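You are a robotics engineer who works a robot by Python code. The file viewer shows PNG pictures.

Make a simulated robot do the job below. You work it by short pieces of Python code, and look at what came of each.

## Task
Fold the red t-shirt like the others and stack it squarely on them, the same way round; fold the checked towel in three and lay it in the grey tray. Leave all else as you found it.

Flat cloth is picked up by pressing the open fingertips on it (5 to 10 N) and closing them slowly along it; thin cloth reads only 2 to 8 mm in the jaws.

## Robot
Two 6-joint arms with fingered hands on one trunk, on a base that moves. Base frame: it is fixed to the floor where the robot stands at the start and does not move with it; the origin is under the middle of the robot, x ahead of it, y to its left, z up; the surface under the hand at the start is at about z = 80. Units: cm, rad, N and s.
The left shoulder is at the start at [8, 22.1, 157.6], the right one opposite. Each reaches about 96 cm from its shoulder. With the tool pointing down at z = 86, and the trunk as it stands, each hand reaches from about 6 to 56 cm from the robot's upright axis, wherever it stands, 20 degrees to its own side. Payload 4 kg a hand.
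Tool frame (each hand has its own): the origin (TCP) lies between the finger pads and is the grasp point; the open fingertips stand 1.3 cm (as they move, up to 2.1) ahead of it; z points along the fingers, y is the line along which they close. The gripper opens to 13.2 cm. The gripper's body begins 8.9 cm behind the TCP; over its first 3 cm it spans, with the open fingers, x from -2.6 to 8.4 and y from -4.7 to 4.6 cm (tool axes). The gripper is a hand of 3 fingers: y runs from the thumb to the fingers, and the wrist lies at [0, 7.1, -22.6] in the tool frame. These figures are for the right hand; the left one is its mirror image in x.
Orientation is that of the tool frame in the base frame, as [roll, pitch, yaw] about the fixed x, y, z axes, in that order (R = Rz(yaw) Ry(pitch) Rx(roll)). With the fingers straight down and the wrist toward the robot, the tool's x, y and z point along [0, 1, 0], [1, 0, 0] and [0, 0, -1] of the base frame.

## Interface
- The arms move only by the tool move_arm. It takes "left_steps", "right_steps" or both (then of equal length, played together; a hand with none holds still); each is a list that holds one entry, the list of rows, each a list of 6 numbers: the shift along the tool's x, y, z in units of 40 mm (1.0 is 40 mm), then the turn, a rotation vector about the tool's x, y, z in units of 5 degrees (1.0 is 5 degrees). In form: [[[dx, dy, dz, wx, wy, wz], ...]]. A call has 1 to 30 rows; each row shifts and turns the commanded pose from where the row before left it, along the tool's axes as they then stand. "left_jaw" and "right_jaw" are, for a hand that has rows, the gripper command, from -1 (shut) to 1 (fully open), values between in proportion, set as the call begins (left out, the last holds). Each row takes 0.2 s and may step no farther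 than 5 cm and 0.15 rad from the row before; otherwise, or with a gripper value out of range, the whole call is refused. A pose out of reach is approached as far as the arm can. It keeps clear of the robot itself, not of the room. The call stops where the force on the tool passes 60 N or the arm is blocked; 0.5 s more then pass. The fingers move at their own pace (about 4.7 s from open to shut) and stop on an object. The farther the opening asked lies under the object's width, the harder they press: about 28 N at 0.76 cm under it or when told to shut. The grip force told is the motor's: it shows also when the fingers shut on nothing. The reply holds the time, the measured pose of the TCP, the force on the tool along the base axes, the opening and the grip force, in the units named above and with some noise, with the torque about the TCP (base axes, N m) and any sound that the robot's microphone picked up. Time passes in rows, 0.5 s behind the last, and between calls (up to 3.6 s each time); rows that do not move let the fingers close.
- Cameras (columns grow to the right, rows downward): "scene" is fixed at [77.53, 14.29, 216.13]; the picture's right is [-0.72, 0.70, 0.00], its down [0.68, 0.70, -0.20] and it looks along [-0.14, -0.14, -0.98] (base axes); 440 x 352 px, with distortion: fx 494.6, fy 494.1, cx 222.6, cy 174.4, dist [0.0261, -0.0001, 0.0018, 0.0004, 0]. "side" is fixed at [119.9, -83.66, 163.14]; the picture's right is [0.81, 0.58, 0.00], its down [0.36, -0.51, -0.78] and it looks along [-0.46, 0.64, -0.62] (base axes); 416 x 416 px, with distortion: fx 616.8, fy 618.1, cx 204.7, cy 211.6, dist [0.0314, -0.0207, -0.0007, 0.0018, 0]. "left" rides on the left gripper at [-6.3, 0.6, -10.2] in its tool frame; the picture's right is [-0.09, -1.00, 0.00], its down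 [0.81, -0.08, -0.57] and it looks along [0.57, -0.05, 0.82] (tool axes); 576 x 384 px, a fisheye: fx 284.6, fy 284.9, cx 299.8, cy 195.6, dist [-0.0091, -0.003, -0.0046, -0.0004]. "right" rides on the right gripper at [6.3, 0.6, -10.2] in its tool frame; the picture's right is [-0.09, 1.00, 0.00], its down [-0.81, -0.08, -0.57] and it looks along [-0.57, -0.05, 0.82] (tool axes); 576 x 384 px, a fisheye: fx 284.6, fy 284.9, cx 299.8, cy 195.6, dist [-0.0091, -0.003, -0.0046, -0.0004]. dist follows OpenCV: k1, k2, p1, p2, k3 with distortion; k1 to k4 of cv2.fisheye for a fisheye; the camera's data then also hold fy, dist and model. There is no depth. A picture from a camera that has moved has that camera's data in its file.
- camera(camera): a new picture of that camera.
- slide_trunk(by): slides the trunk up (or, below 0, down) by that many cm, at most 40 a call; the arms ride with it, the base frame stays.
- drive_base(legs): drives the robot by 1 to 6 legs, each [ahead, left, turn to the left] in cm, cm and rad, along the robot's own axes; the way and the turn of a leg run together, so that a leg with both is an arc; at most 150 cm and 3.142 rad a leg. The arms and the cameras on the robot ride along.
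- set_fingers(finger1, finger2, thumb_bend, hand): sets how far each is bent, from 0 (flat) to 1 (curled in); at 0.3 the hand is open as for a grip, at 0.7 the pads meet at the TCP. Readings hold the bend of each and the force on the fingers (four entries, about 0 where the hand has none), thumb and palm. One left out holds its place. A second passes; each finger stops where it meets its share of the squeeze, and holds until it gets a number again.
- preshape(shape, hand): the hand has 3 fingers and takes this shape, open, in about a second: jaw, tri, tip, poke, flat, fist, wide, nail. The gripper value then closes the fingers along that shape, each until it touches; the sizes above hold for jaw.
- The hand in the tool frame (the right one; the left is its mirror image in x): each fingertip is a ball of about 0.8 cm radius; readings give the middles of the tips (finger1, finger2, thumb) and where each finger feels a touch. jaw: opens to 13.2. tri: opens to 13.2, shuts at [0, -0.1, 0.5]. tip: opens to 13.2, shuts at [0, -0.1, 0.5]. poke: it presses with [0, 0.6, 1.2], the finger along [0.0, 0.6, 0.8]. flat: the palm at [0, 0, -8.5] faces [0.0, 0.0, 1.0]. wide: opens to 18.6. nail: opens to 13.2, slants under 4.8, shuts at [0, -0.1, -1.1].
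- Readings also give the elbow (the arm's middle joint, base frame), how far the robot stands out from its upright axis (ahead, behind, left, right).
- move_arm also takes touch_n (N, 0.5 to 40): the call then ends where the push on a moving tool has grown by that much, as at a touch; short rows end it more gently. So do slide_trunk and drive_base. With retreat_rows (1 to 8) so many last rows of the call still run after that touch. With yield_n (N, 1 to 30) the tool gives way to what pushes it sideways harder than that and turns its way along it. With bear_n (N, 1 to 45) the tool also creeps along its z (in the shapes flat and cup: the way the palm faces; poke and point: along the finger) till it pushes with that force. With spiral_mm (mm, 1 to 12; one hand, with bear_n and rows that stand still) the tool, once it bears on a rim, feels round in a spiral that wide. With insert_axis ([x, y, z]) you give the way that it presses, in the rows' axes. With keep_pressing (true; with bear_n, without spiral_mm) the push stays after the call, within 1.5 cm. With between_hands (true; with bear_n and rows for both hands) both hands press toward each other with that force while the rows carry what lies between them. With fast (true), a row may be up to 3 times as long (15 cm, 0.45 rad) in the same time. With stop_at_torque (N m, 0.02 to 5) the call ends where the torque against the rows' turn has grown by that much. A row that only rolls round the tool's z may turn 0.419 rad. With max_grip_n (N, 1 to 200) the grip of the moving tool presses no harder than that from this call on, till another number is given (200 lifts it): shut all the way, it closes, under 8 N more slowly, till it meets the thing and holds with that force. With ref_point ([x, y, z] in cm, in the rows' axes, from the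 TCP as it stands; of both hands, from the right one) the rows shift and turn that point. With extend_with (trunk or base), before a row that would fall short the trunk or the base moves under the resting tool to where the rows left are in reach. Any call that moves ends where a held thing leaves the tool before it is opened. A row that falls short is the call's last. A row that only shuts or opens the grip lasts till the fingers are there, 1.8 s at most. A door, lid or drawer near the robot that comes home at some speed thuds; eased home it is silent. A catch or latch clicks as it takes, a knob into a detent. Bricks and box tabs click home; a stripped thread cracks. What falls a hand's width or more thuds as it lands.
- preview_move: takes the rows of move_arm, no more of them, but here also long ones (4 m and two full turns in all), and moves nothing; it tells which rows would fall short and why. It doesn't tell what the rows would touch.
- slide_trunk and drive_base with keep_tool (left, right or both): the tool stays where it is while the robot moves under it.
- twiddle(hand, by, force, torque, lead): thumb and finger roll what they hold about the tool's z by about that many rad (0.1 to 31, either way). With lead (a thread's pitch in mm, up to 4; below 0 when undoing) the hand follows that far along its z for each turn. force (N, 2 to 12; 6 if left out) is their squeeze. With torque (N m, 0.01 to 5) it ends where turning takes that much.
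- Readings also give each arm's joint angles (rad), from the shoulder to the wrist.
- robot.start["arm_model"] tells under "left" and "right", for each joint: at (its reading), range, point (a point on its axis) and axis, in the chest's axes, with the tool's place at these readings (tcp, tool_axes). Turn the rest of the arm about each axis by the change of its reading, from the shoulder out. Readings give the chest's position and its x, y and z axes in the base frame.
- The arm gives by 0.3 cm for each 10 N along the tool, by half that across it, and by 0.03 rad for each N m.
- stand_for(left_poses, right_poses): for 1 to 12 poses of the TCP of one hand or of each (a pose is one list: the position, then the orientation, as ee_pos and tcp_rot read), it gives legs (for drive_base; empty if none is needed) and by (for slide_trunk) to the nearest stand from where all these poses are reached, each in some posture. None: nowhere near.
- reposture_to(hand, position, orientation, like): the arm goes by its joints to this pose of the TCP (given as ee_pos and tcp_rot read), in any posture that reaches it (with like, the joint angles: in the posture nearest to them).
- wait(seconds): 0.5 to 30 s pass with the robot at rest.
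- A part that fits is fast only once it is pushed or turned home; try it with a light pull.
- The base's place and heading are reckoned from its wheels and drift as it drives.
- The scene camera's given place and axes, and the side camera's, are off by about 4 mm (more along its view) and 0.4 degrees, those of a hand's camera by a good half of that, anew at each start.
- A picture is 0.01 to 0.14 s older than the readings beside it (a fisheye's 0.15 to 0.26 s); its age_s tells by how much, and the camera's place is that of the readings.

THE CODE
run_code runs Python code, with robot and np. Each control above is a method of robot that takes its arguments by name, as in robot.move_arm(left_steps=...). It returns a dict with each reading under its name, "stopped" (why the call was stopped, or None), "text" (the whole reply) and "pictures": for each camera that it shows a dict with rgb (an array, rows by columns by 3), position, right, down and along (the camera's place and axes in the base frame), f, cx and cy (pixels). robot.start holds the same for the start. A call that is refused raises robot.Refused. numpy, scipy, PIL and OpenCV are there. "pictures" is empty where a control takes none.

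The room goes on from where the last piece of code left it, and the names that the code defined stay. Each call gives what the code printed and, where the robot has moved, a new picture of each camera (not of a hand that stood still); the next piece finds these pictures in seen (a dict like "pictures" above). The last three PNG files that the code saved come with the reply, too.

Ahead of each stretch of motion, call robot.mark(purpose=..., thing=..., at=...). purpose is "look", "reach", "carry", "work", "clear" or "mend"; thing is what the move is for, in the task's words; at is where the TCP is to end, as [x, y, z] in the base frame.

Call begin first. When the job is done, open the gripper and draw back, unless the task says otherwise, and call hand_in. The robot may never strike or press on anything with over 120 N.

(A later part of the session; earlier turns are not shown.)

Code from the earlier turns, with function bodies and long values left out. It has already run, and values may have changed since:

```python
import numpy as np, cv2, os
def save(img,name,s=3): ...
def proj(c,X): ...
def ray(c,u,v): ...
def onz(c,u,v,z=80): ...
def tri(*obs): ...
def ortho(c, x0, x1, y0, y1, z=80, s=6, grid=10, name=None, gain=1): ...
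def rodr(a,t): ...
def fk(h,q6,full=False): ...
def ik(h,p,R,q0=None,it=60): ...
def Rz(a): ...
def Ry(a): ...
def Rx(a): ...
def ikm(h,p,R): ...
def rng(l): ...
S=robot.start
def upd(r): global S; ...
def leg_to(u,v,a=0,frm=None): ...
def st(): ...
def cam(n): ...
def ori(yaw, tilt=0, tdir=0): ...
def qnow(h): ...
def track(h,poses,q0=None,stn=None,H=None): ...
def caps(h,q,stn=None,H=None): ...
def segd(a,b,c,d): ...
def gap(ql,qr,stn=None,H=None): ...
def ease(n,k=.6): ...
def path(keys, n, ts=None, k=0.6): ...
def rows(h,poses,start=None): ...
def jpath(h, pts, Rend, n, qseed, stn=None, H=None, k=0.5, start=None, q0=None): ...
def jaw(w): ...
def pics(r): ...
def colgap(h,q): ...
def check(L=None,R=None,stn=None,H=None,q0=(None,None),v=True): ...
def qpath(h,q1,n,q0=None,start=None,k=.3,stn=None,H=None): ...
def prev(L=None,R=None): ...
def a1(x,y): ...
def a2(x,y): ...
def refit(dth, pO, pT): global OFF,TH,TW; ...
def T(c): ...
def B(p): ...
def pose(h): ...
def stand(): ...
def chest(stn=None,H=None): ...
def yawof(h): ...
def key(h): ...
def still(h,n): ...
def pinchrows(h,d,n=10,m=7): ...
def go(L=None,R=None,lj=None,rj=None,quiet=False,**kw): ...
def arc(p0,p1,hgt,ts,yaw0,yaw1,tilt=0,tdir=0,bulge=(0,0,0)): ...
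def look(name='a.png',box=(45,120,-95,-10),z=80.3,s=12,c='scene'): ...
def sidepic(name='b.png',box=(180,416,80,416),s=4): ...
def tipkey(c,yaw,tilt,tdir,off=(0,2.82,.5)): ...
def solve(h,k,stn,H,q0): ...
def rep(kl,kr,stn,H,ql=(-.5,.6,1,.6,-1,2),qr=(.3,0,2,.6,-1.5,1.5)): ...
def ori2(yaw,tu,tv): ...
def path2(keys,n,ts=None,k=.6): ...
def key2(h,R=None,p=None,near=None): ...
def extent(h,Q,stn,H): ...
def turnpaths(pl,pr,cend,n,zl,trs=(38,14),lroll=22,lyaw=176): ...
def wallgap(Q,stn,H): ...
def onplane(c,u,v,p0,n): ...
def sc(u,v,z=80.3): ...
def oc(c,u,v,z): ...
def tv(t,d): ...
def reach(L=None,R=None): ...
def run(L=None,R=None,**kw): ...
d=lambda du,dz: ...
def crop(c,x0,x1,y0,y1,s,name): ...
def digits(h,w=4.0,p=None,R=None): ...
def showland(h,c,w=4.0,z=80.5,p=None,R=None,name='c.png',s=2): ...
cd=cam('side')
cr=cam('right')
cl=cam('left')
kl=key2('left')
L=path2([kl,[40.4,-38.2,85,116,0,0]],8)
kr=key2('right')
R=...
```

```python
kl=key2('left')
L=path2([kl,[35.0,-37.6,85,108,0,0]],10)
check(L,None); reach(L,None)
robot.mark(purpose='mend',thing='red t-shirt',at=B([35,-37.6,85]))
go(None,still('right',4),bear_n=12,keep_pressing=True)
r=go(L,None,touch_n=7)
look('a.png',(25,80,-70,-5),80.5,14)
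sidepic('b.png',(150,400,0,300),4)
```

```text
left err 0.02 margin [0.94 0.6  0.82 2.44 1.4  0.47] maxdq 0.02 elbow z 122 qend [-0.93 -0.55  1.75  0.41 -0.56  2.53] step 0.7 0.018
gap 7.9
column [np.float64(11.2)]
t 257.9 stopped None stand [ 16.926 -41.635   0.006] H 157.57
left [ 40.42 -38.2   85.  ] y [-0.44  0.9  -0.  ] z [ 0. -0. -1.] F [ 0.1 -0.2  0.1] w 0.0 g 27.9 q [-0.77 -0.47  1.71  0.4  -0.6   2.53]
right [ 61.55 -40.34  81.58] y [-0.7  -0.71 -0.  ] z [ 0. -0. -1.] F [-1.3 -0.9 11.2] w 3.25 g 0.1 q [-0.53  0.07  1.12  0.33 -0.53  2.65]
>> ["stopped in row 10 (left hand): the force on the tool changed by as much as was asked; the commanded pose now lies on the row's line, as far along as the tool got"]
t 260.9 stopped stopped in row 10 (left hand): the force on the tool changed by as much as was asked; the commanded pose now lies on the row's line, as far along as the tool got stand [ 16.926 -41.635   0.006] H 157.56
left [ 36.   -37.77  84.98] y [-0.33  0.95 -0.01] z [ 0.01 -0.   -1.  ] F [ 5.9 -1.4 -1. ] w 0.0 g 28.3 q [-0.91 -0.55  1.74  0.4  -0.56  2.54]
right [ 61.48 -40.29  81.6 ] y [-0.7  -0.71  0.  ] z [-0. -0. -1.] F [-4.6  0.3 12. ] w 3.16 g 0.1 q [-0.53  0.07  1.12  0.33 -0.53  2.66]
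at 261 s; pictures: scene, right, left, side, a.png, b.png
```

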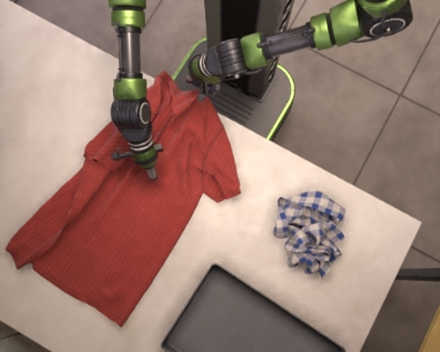

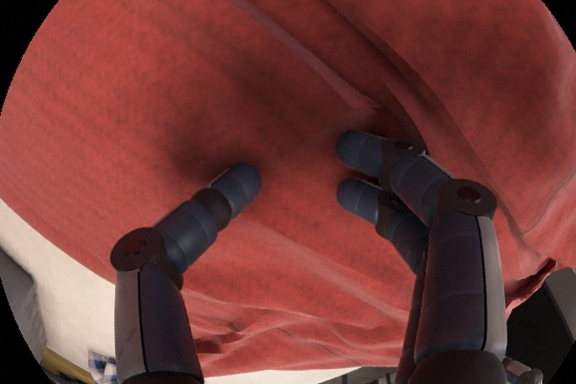

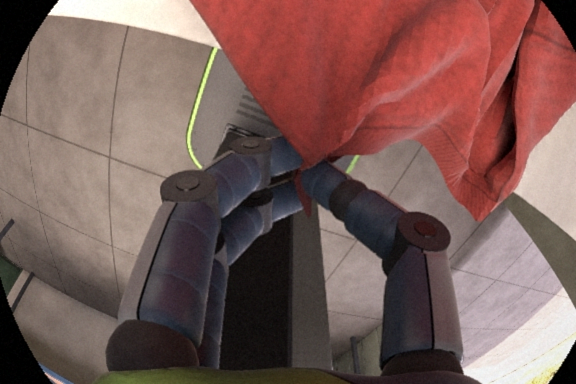

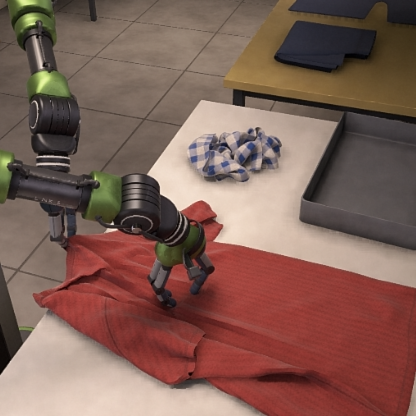

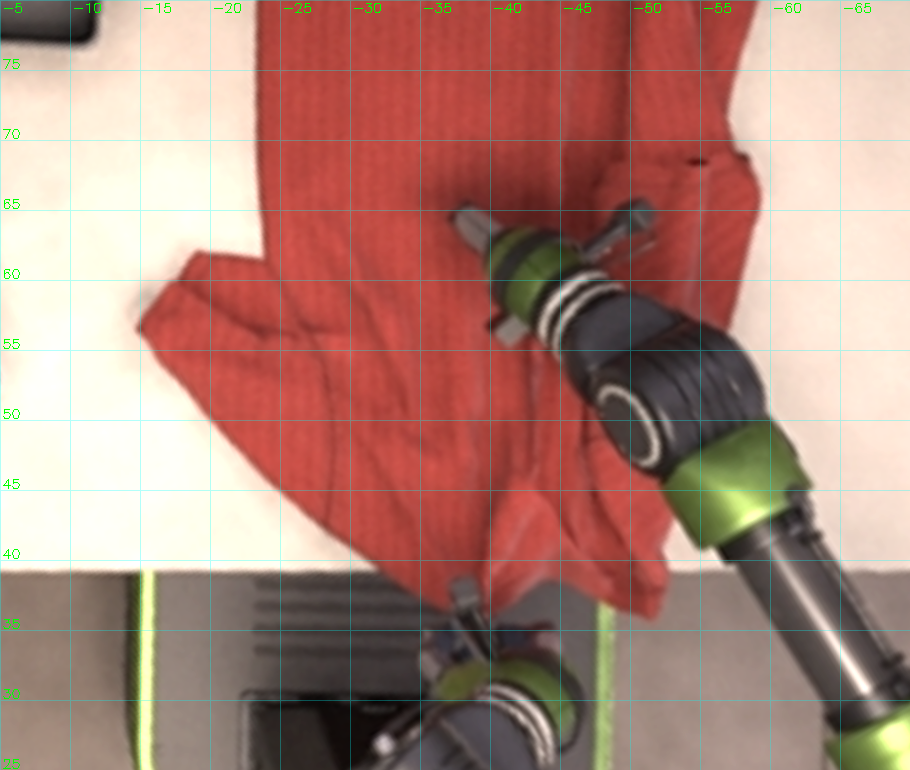

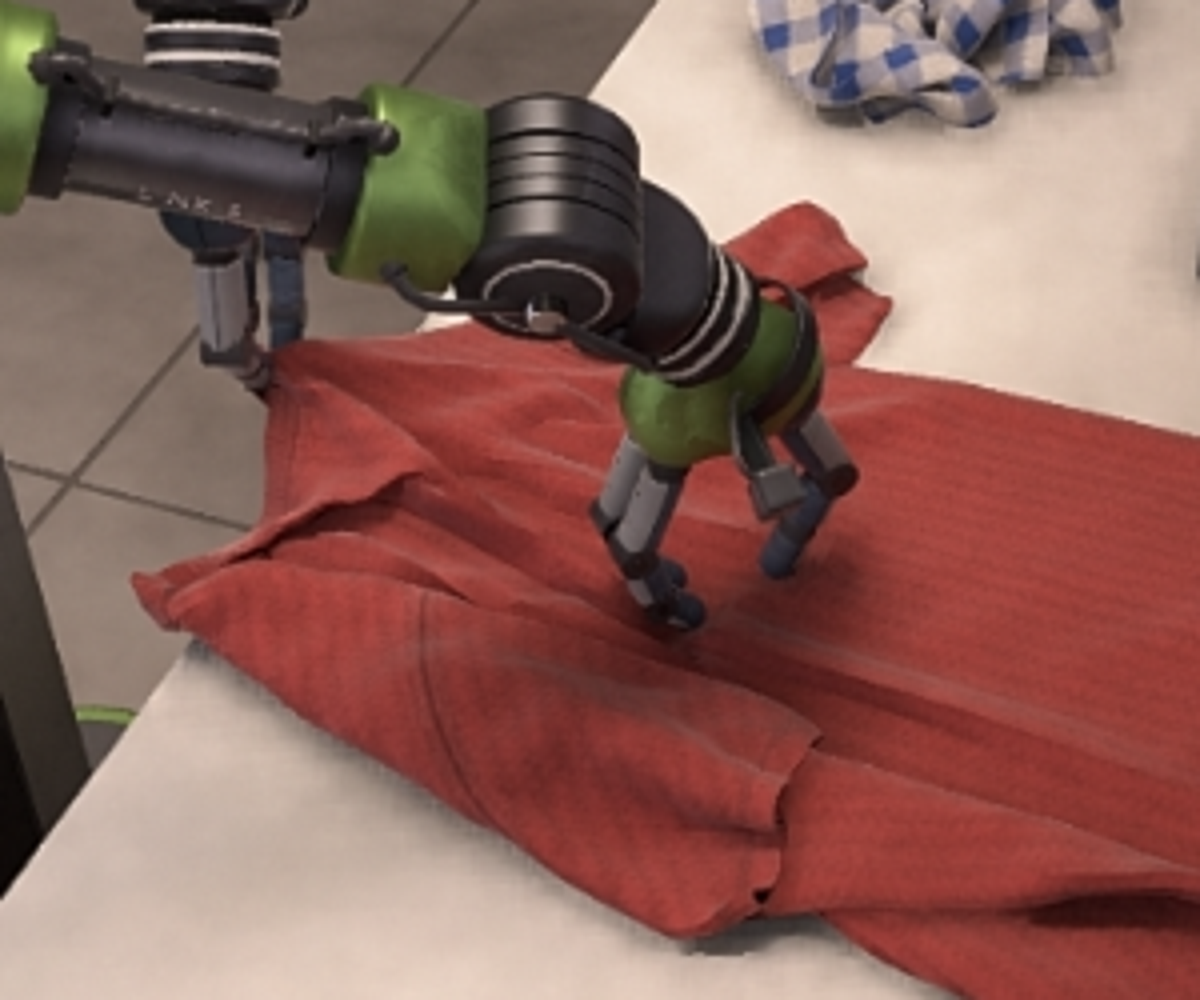

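```python
kr=key2('right')
R=path2([kr,[61.6,-40.8,85.5,-130,0,-3],[64.5,-45,89,-110,0,-18],[65.5,-46,88.5,-102,0,-24]],12)
robot.mark(purpose='reach',thing='red t-shirt',at=B([66,-47.5,83]))
run(None,R,rj=jaw(4))
cs=cam('scene'); cd=cam('side'); cr=cam('right')
save(cr['rgb'],'c.png',2)
crop(cd,100,300,280,410,6,'b.png')
look('a.png',(25,80,-70,-5),80.5,14)
```

```text
right err 0.02 margin [1.34 1.2  1.13 2.55 0.86 0.35] maxdq 0.07 elbow z 120 qend [-0.48  0.22  1.17  0.19 -1.15  2.18] step 1.6 0.086
gap 11.9
column [np.float64(12.6)]
t 263.9 stopped None stand [ 16.926 -41.635   0.006] H 157.55
left [ 35.91 -37.68  84.99] y [-0.32  0.95 -0.  ] z [ 0. -0. -1.] F [ 1.1 -0.9  0.1] w 0.0 g 28.1 q [-0.91 -0.55  1.74  0.41 -0.56  2.52]
right [ 65.47 -46.11  88.06] y [-0.21 -0.89  0.4 ] z [-0.   -0.41 -0.91] F [ 0.5 -0.1 -1.2] w 4.0 g 0.0 q [-0.48  0.2   1.18  0.19 -1.14  2.18]
at 264 s; pictures: scene, right, side, c.png, b.png, a.png
```

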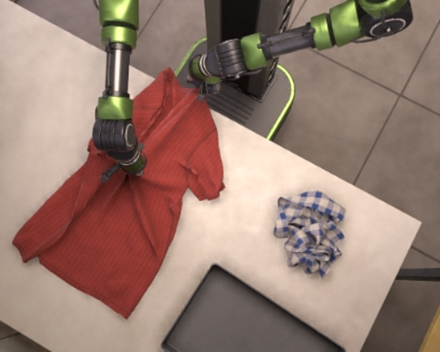

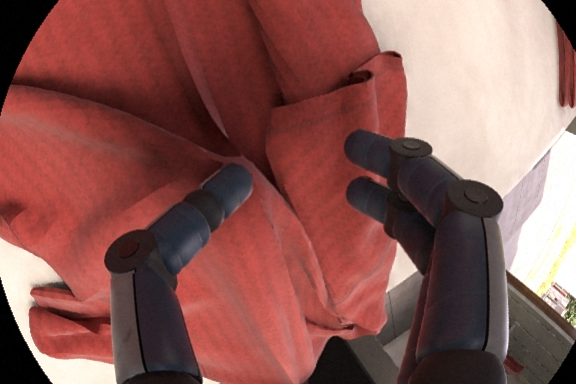

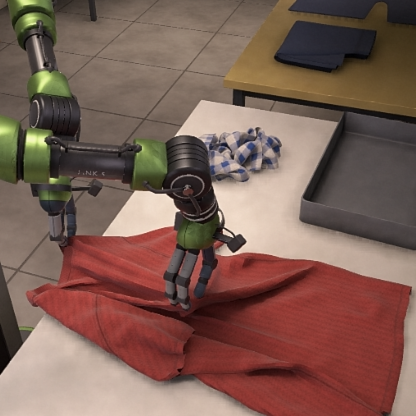

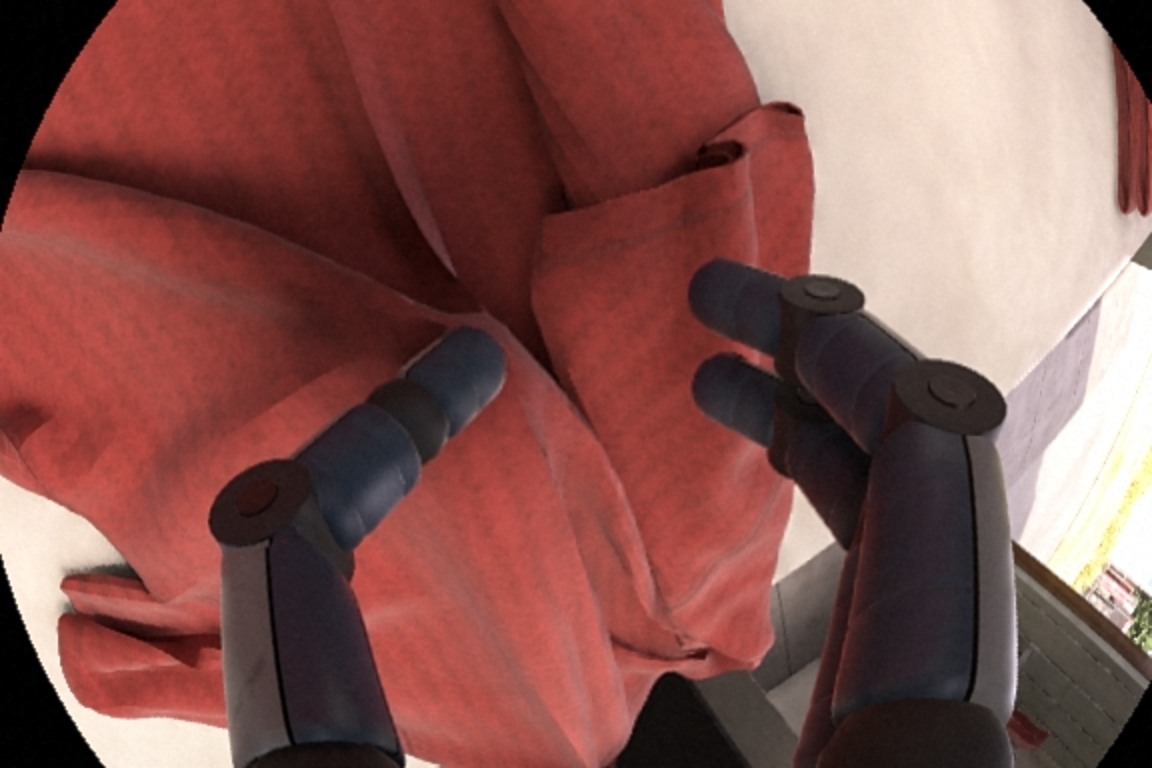

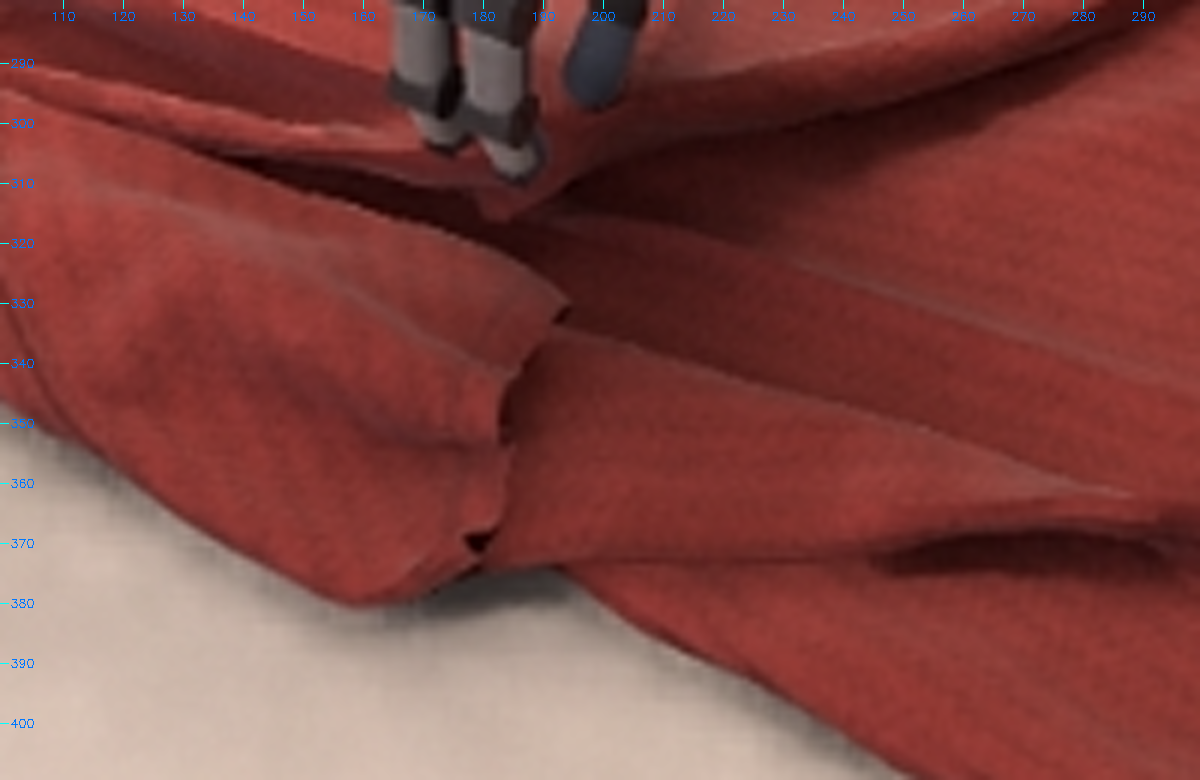

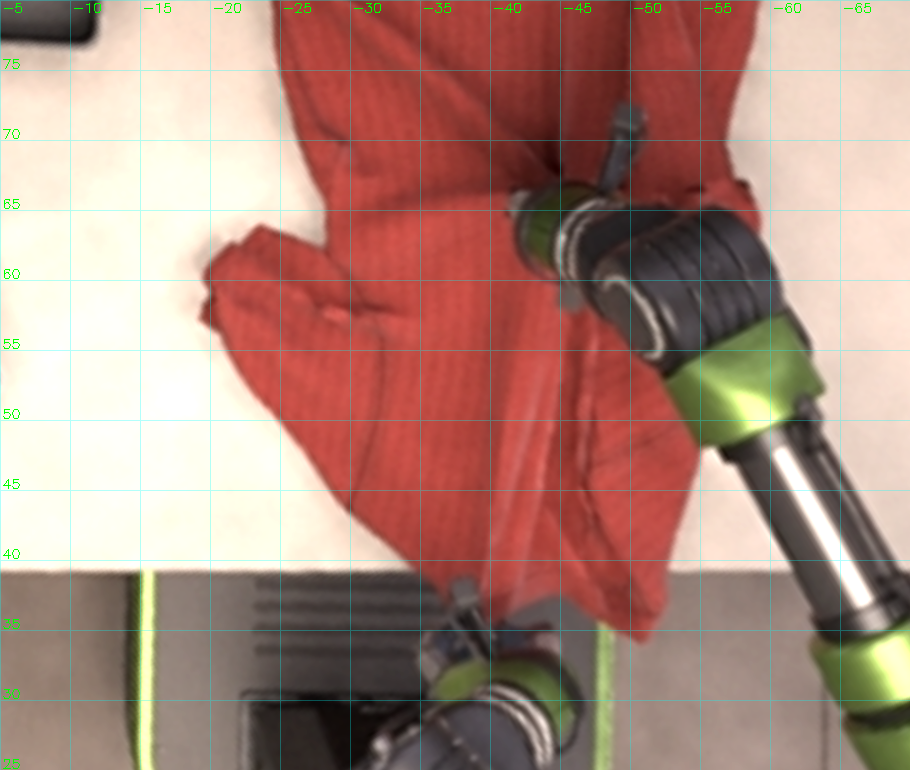

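```python
print(tri((cd,183,315),(cr,243,157)))
print([q.round(1) for q in digits('right',4)])
print(S['text'])
crop(cr,150,420,80,260,5,'a.png'); crop(cd,140,260,250,340,10,'b.png')
```

```text
(array([ 63.79, -44.78,  80.11]), array([0.54, 0.54]))
[array([ 66.1, -49.1,  88.8]), array([ 63.7, -48.6,  88.6]), array([ 66.1, -43.7,  86.6])]
time_s: 263.9
left_ee_pos: [44.93, -25.14, 84.99]
left_tcp_rot: [-3.138, 0.0, -2.519]
left_wrist_force: [1.3, -0.5, 0.1]
left_moment: [0.11, 0.08, -0.01]
left_width: 0.0
left_finger_force: 28.1
left_shape: jaw
left_bend: [0.72, 0.72, 0.69]
left_finger forces: [0.0, 0.0, 0.0, 0.1, 0.0, 0.1]
left_fingertips: [[-1.21, 0.31, 0.57], [1.23, 0.1, 0.59], [-0.03, -0.84, 0.37]]
left_joint angles: [-0.909, -0.548, 0.0, 1.745, 0.412, -0.564, 2.525]
left_elbow: [15.7, -2.0, 123.6]
right_ee_pos: [75.66, -24.53, 88.06]
right_tcp_rot: [2.732, -0.082, 0.107]
right_wrist_force: [0.5, 0.0, -1.2]
right_moment: [-0.04, 0.16, -0.03]
right_width: 4.0
right_finger_force: 0.0
right_shape: jaw
right_bend: [0.58, 0.58, 0.58]
right_finger forces: [0.1, 0.1, 0.0, 0.0, 0.0, 0.0]
right_fingertips: [[1.2, 2.78, 0.55], [-1.17, 2.8, 0.49], [0.0, -2.86, 0.41]]
right_joint angles: [-0.483, 0.202, 0.0, 1.183, 0.19, -1.145, 2.178]
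right_elbow: [50.0, -45.6, 121.6]
right joints allow a turn about the tool's z of: [0.524, -1.396]
trunk travel left (down, up): [-82.8, 1.2]
robot x, y, heading: [27.94, -34.49, 0.304]
stands out: [57.0, 29.0, 43.0, 32.0]
chest position: [28.07, -34.63, 157.55]
chest axes: [[0.9555, 0.2951, -0.0012], [-0.2951, 0.9555, -0.0006], [0.001, 0.0009, 1.0]]
at 264 s; pictures: a.png, b.png
```

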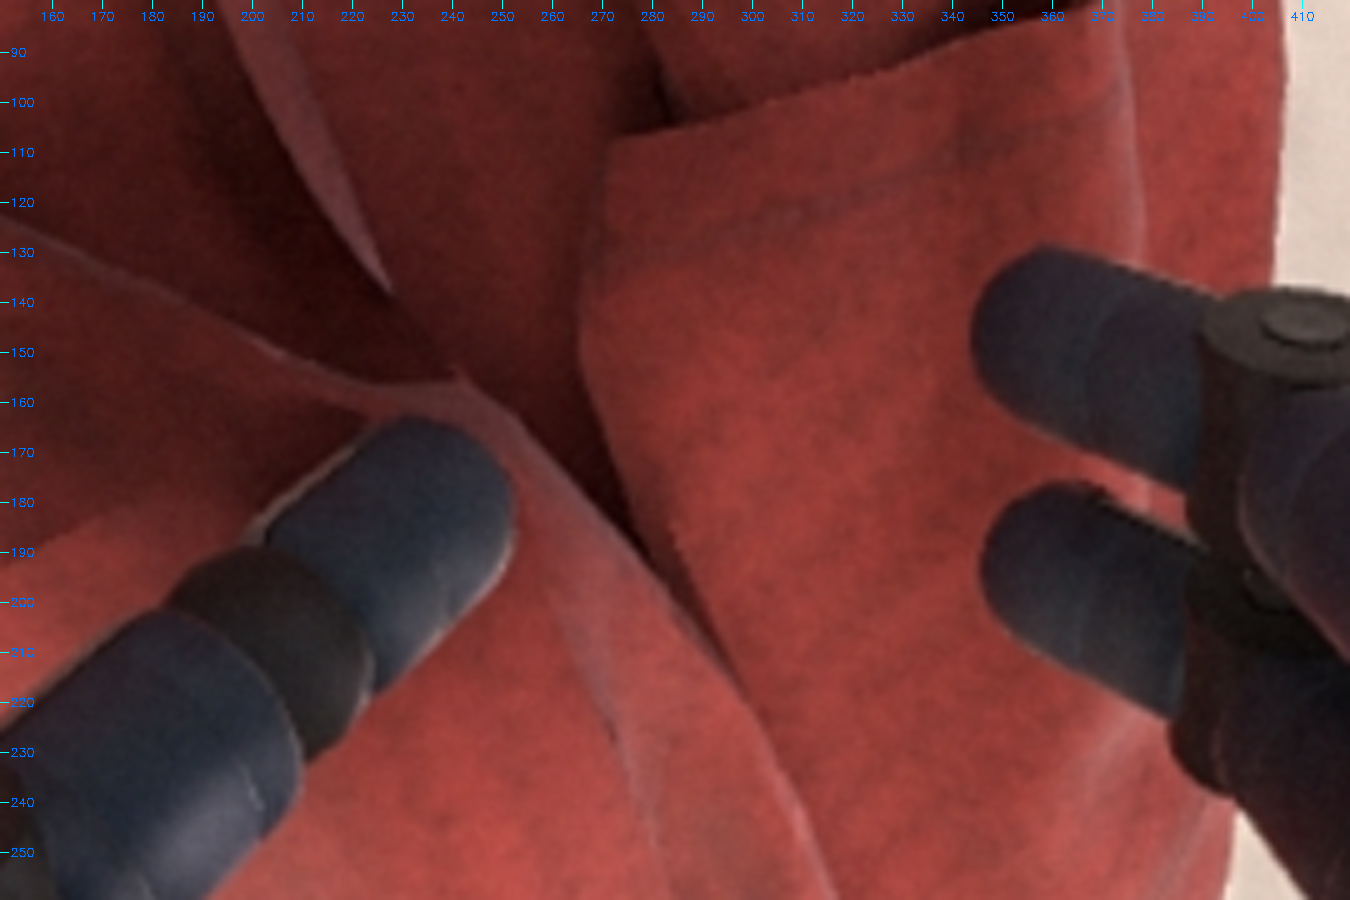

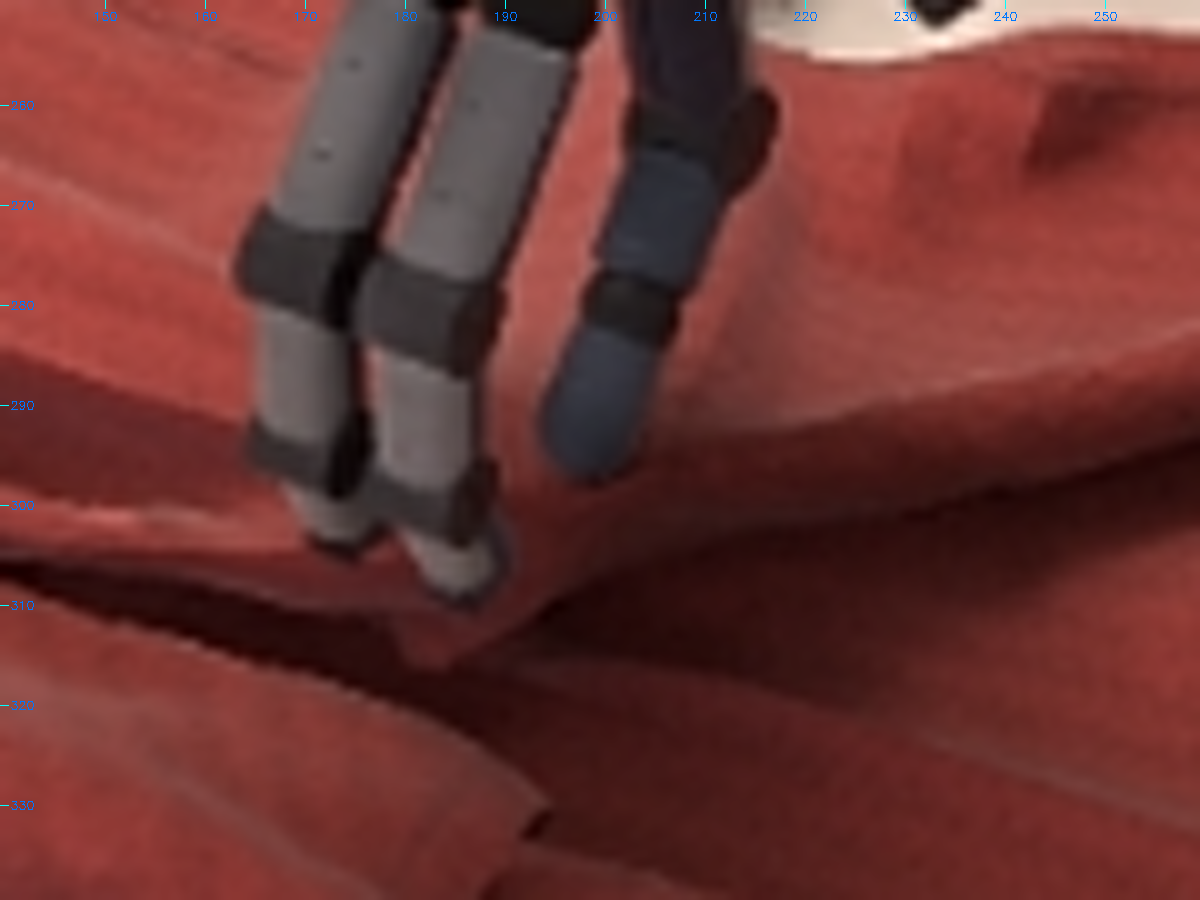

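```python
robot.mark(purpose='mend',thing='red t-shirt',at=B(list(pose('right')[0])))
go(None,still('right',5),rj=jaw(7))
look('a.png',(25,110,-75,-5),80.5,11)
sidepic('b.png',(150,416,0,416),3)
```

```text
t 266.3 stopped None stand [ 16.926 -41.635   0.006] H 157.55
left [ 35.9  -37.67  84.98] y [-0.32  0.95 -0.  ] z [-0. -0. -1.] F [ 0.6 -0.6  0. ] w 0.0 g 27.8 q [-0.91 -0.55  1.74  0.41 -0.56  2.52]
right [ 65.42 -46.13  88.08] y [-0.21 -0.89  0.4 ] z [-0.   -0.4  -0.91] F [ 1.3 -0.8 -1.4] w 6.99 g 0.0 q [-0.48  0.2   1.19  0.19 -1.14  2.18]
at 266 s; pictures: scene, right, side, a.png, b.png
```

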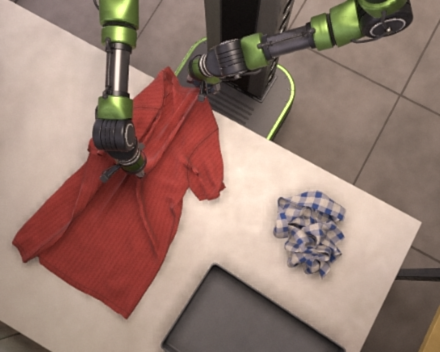

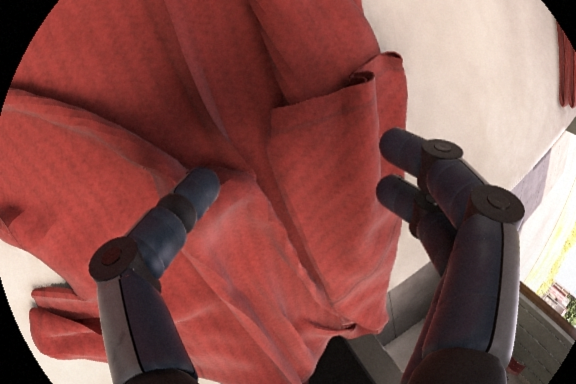

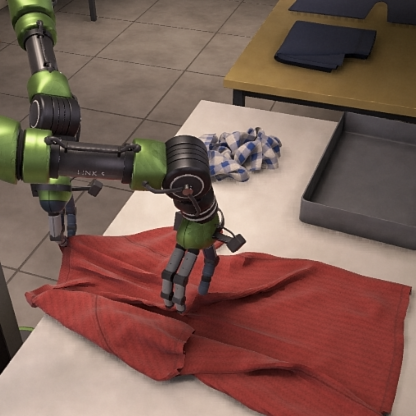

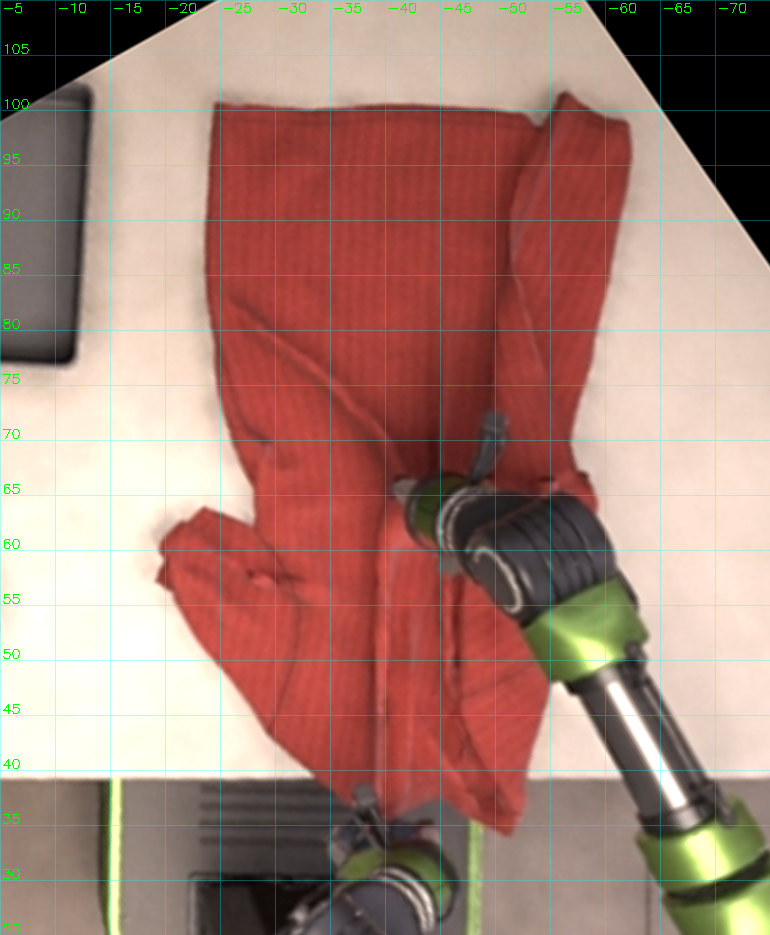

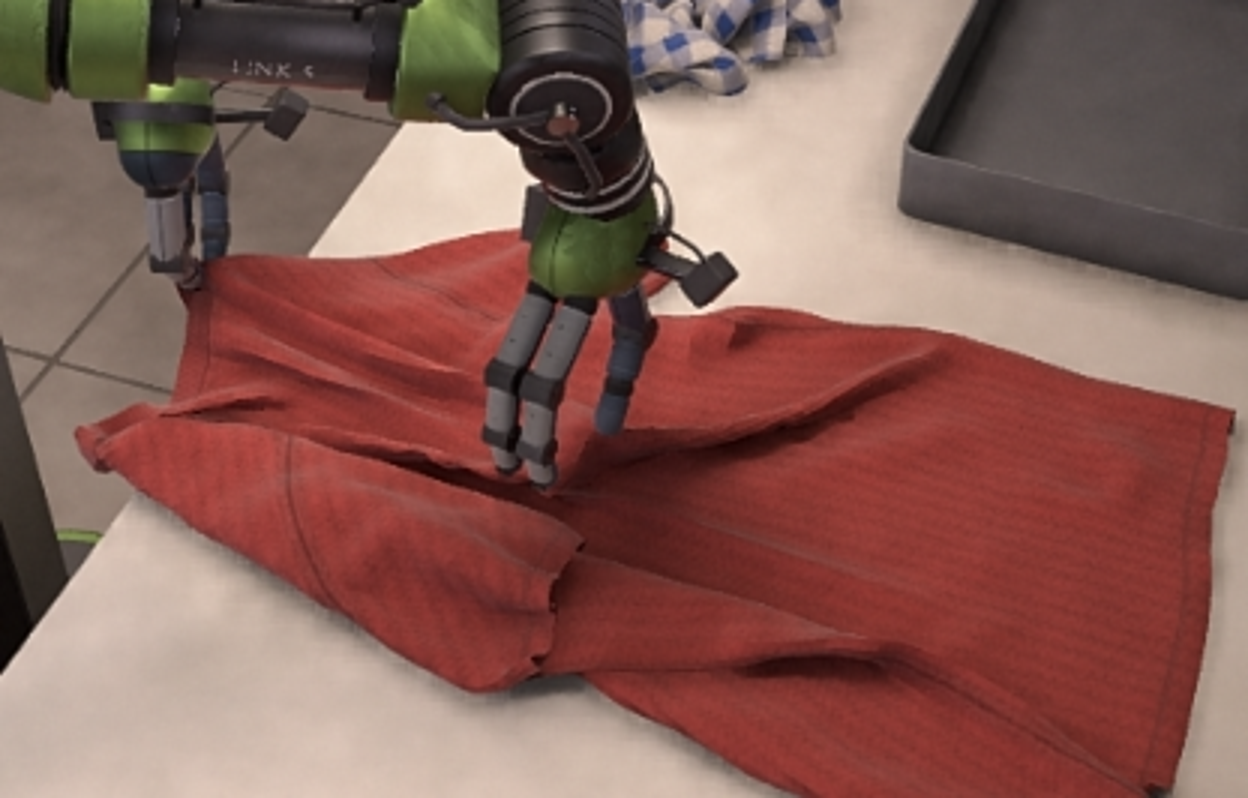

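```python
cs=cam('scene'); cd=cam('side'); cr=cam('right')
crop(cr,180,440,30,330,4,'a.png'); crop(cd,120,240,290,390,10,'b.png')
print('tip',tri((cd,194,330.5),(cr,272,108)))
print('pleat',tri((cd,180,370),(cr,400,55)), tri((cd,184,354),(cr,373,75)))
```

```text
tip (array([ 66.62, -47.8 ,  80.73]), array([0.13, 0.13]))
pleat (array([ 67.6 , -57.43,  82.39]), array([0.07, 0.07])) (array([ 67.05, -54.46,  82.68]), array([0.19, 0.19]))
at 266 s; pictures: a.png, b.png
```

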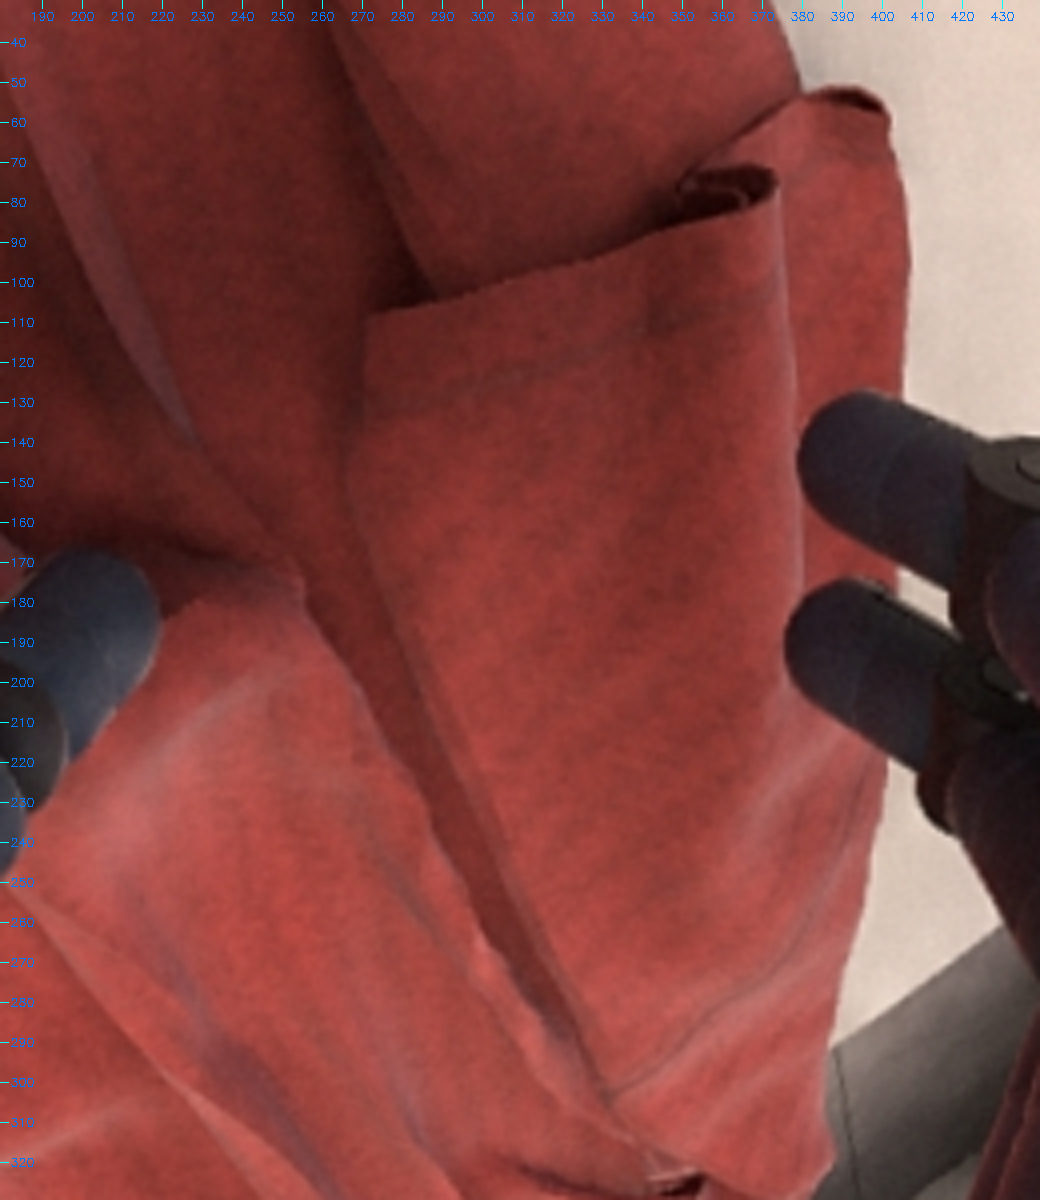

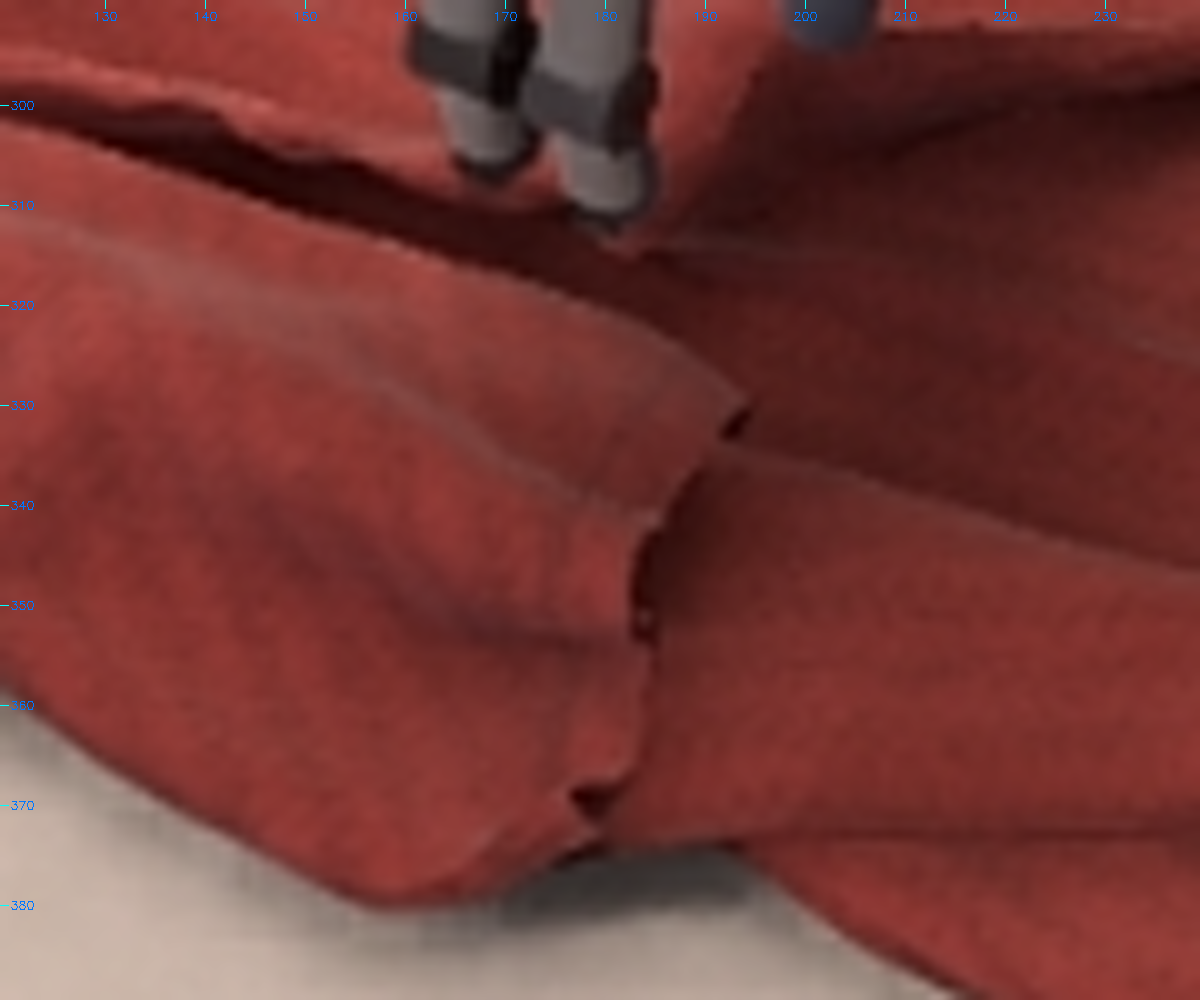

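```python
kr=key2('right')
R=path2([kr,[65.3,-51.5,87.5,-98,0,-6],[65.2,-53.1,83.6,-96,0,0]],10)
robot.mark(purpose='reach',thing='red t-shirt',at=B([65.2,-53.1,83.6]))
run(None,R,rj=jaw(4.5))
cr=cam('right'); save(cr['rgb'],'a.png',2)
sidepic('b.png',(250,416,100,300),6)
```

```text
right err 0.0 margin [1.41 1.25 1.06 2.12 0.78 0.86] maxdq 0.08 elbow z 121 qend [-0.09  0.14  1.09  0.75 -1.19  1.5 ] step 1.5 0.058
gap 16.8
column [np.float64(13.6)]
t 268.9 stopped None stand [ 16.926 -41.635   0.006] H 157.55
left [ 35.89 -37.71  84.99] y [-0.32  0.95 -0.  ] z [ 0. -0. -1.] F [ 0.6 -0.6  0.3] w 0.0 g 28.0 q [-0.91 -0.55  1.74  0.41 -0.56  2.52]
right [ 65.19 -53.18  83.65] y [-0.1  -0.99  0.01] z [ 0.   -0.01 -1.  ] F [-0.1  0.3  0.6] w 4.45 g 0.1 q [-0.1   0.12  1.12  0.74 -1.19  1.5 ]
at 269 s; pictures: scene, right, side, a.png, b.png
```

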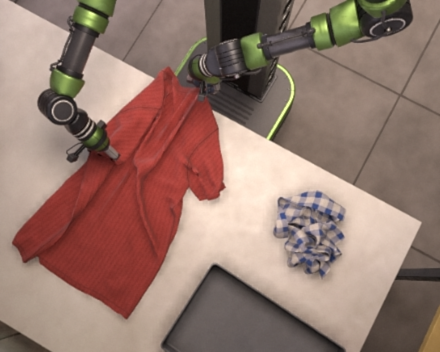

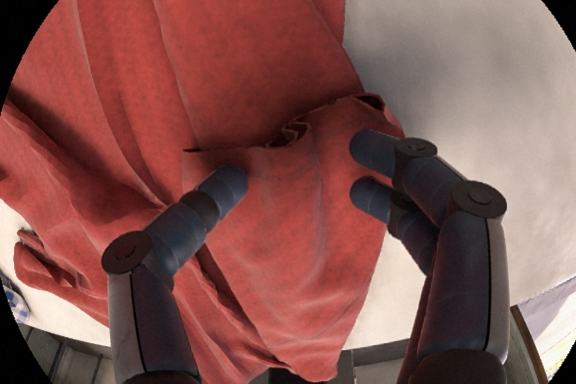

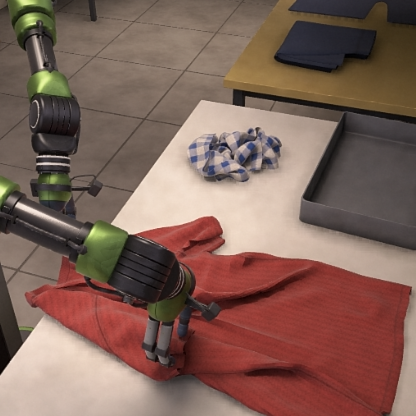

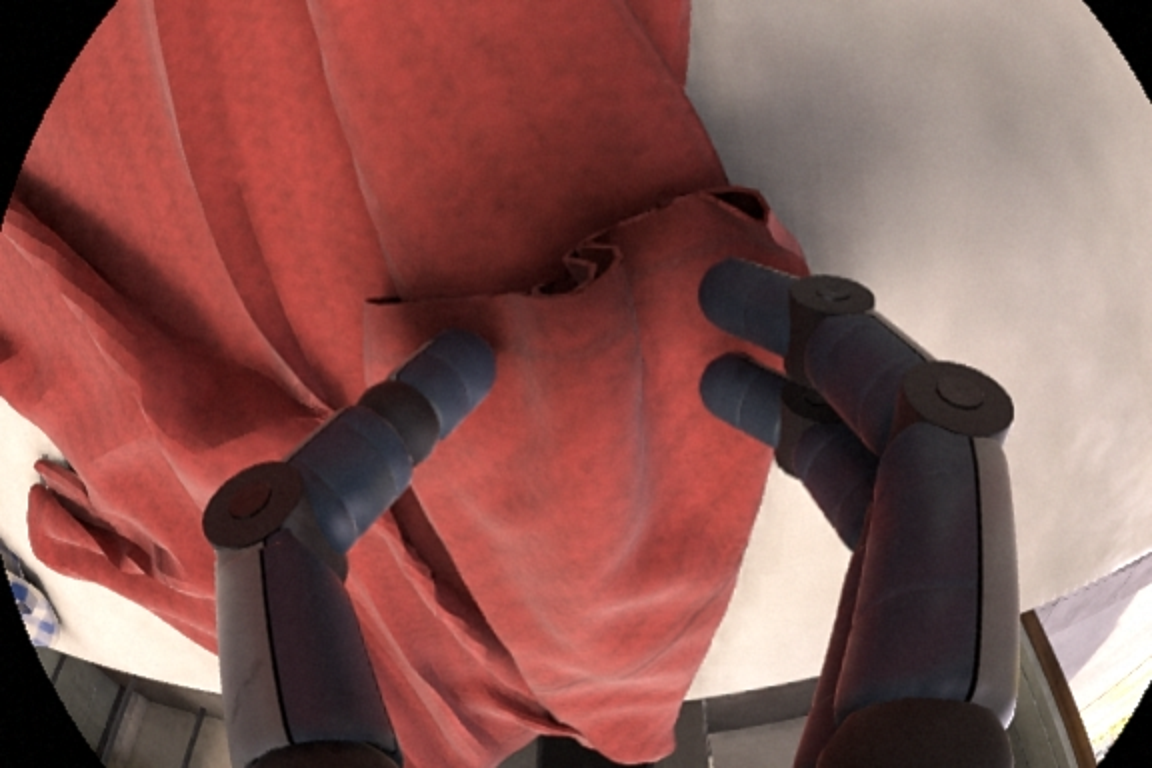

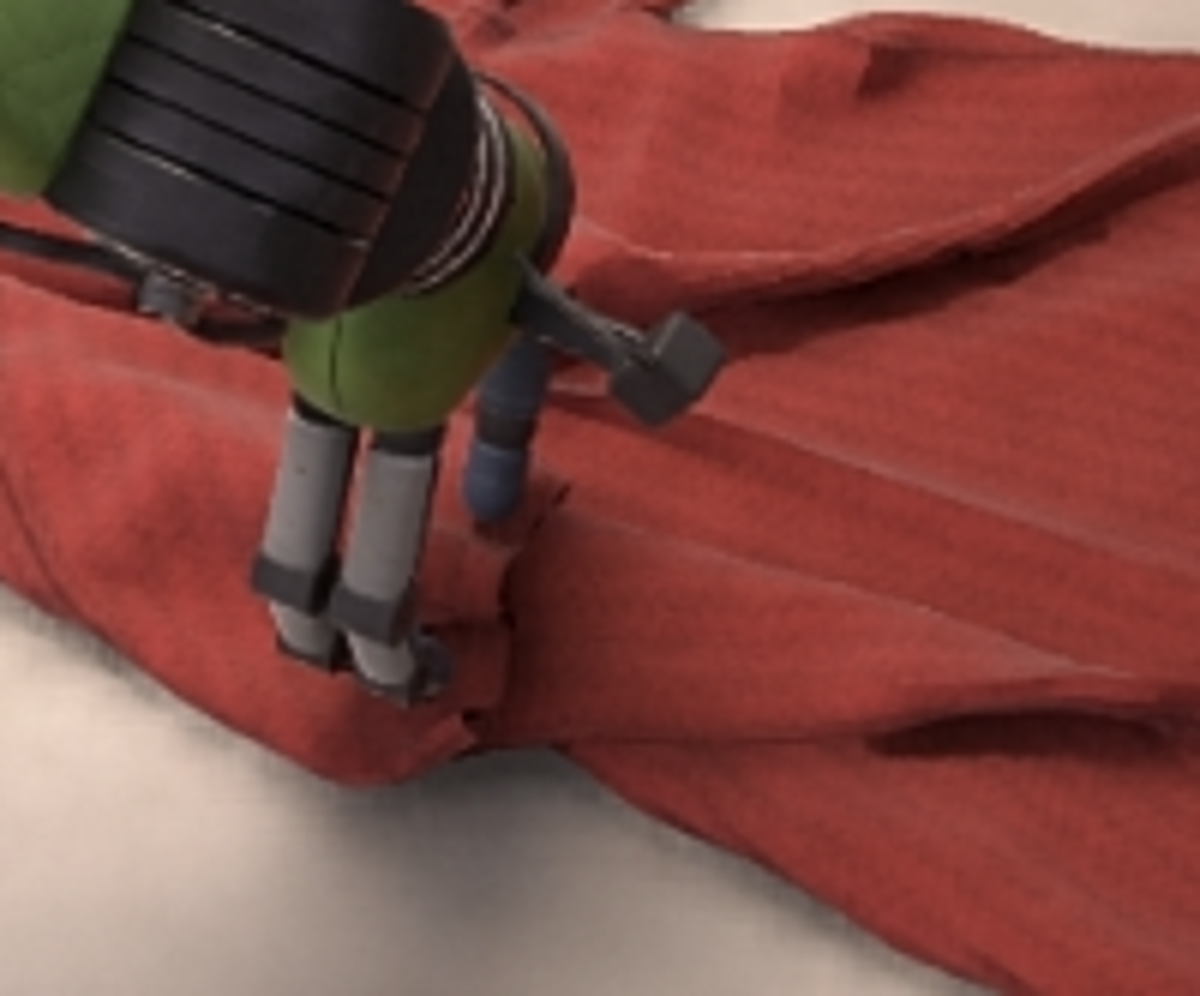

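```python
p,R_=pose('right')
go(None,[(p+np.array([0,0,-.3*min(1,(i+1)/3)]),R_) for i in range(10)],rj=-1)
kr=key2('right')
R=path2([kr,[64.5,-53.8,87,-96,0,0],[62.5,-57,93,-97,0,0]],7)
robot.mark(purpose='work',thing='red t-shirt',at=B([62.5,-57,93]))
run(None,R)
cr=cam('right'); save(cr['rgb'],'a.png',2)
sidepic('b.png',(150,416,0,416),3)
```

```text
t 273.3 stopped None stand [ 16.926 -41.635   0.006] H 157.55
left [ 35.92 -37.7   84.98] y [-0.32  0.95 -0.  ] z [-0. -0. -1.] F [ 0.5 -0.8  0. ] w 0.0 g 28.1 q [-0.91 -0.55  1.74  0.41 -0.56  2.52]
right [ 65.2  -53.2   83.32] y [-0.1  -0.99  0.01] z [ 0.   -0.01 -1.  ] F [0.4 0.1 0.2] w 0.0 g 27.7 q [-0.1   0.13  1.11  0.74 -1.18  1.49]
right err 0.01 margin [1.77 1.13 0.99 2.13 0.53 1.35] maxdq 0.09 elbow z 120 qend [ 0.   -0.02  1.57  0.7  -1.48  1.65] step 2.0 0.005
gap 21.8
column [np.float64(12.5)]
t 275.3 stopped None stand [ 16.926 -41.635   0.006] H 157.55
left [ 35.89 -37.72  84.99] y [-0.32  0.95 -0.  ] z [ 0. -0. -1.] F [ 0.4 -1.   0. ] w 0.0 g 28.4 q [-0.91 -0.55  1.74  0.41 -0.56  2.52]
right [ 62.48 -57.03  93.07] y [-0.12 -0.99  0.  ] z [-0. -0. -1.] F [ 0.5 -0.1  0. ] w 0.0 g 28.0 q [ 0.   -0.03  1.59  0.7  -1.48  1.66]
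at 276 s; pictures: scene, right, side, a.png, b.png
```

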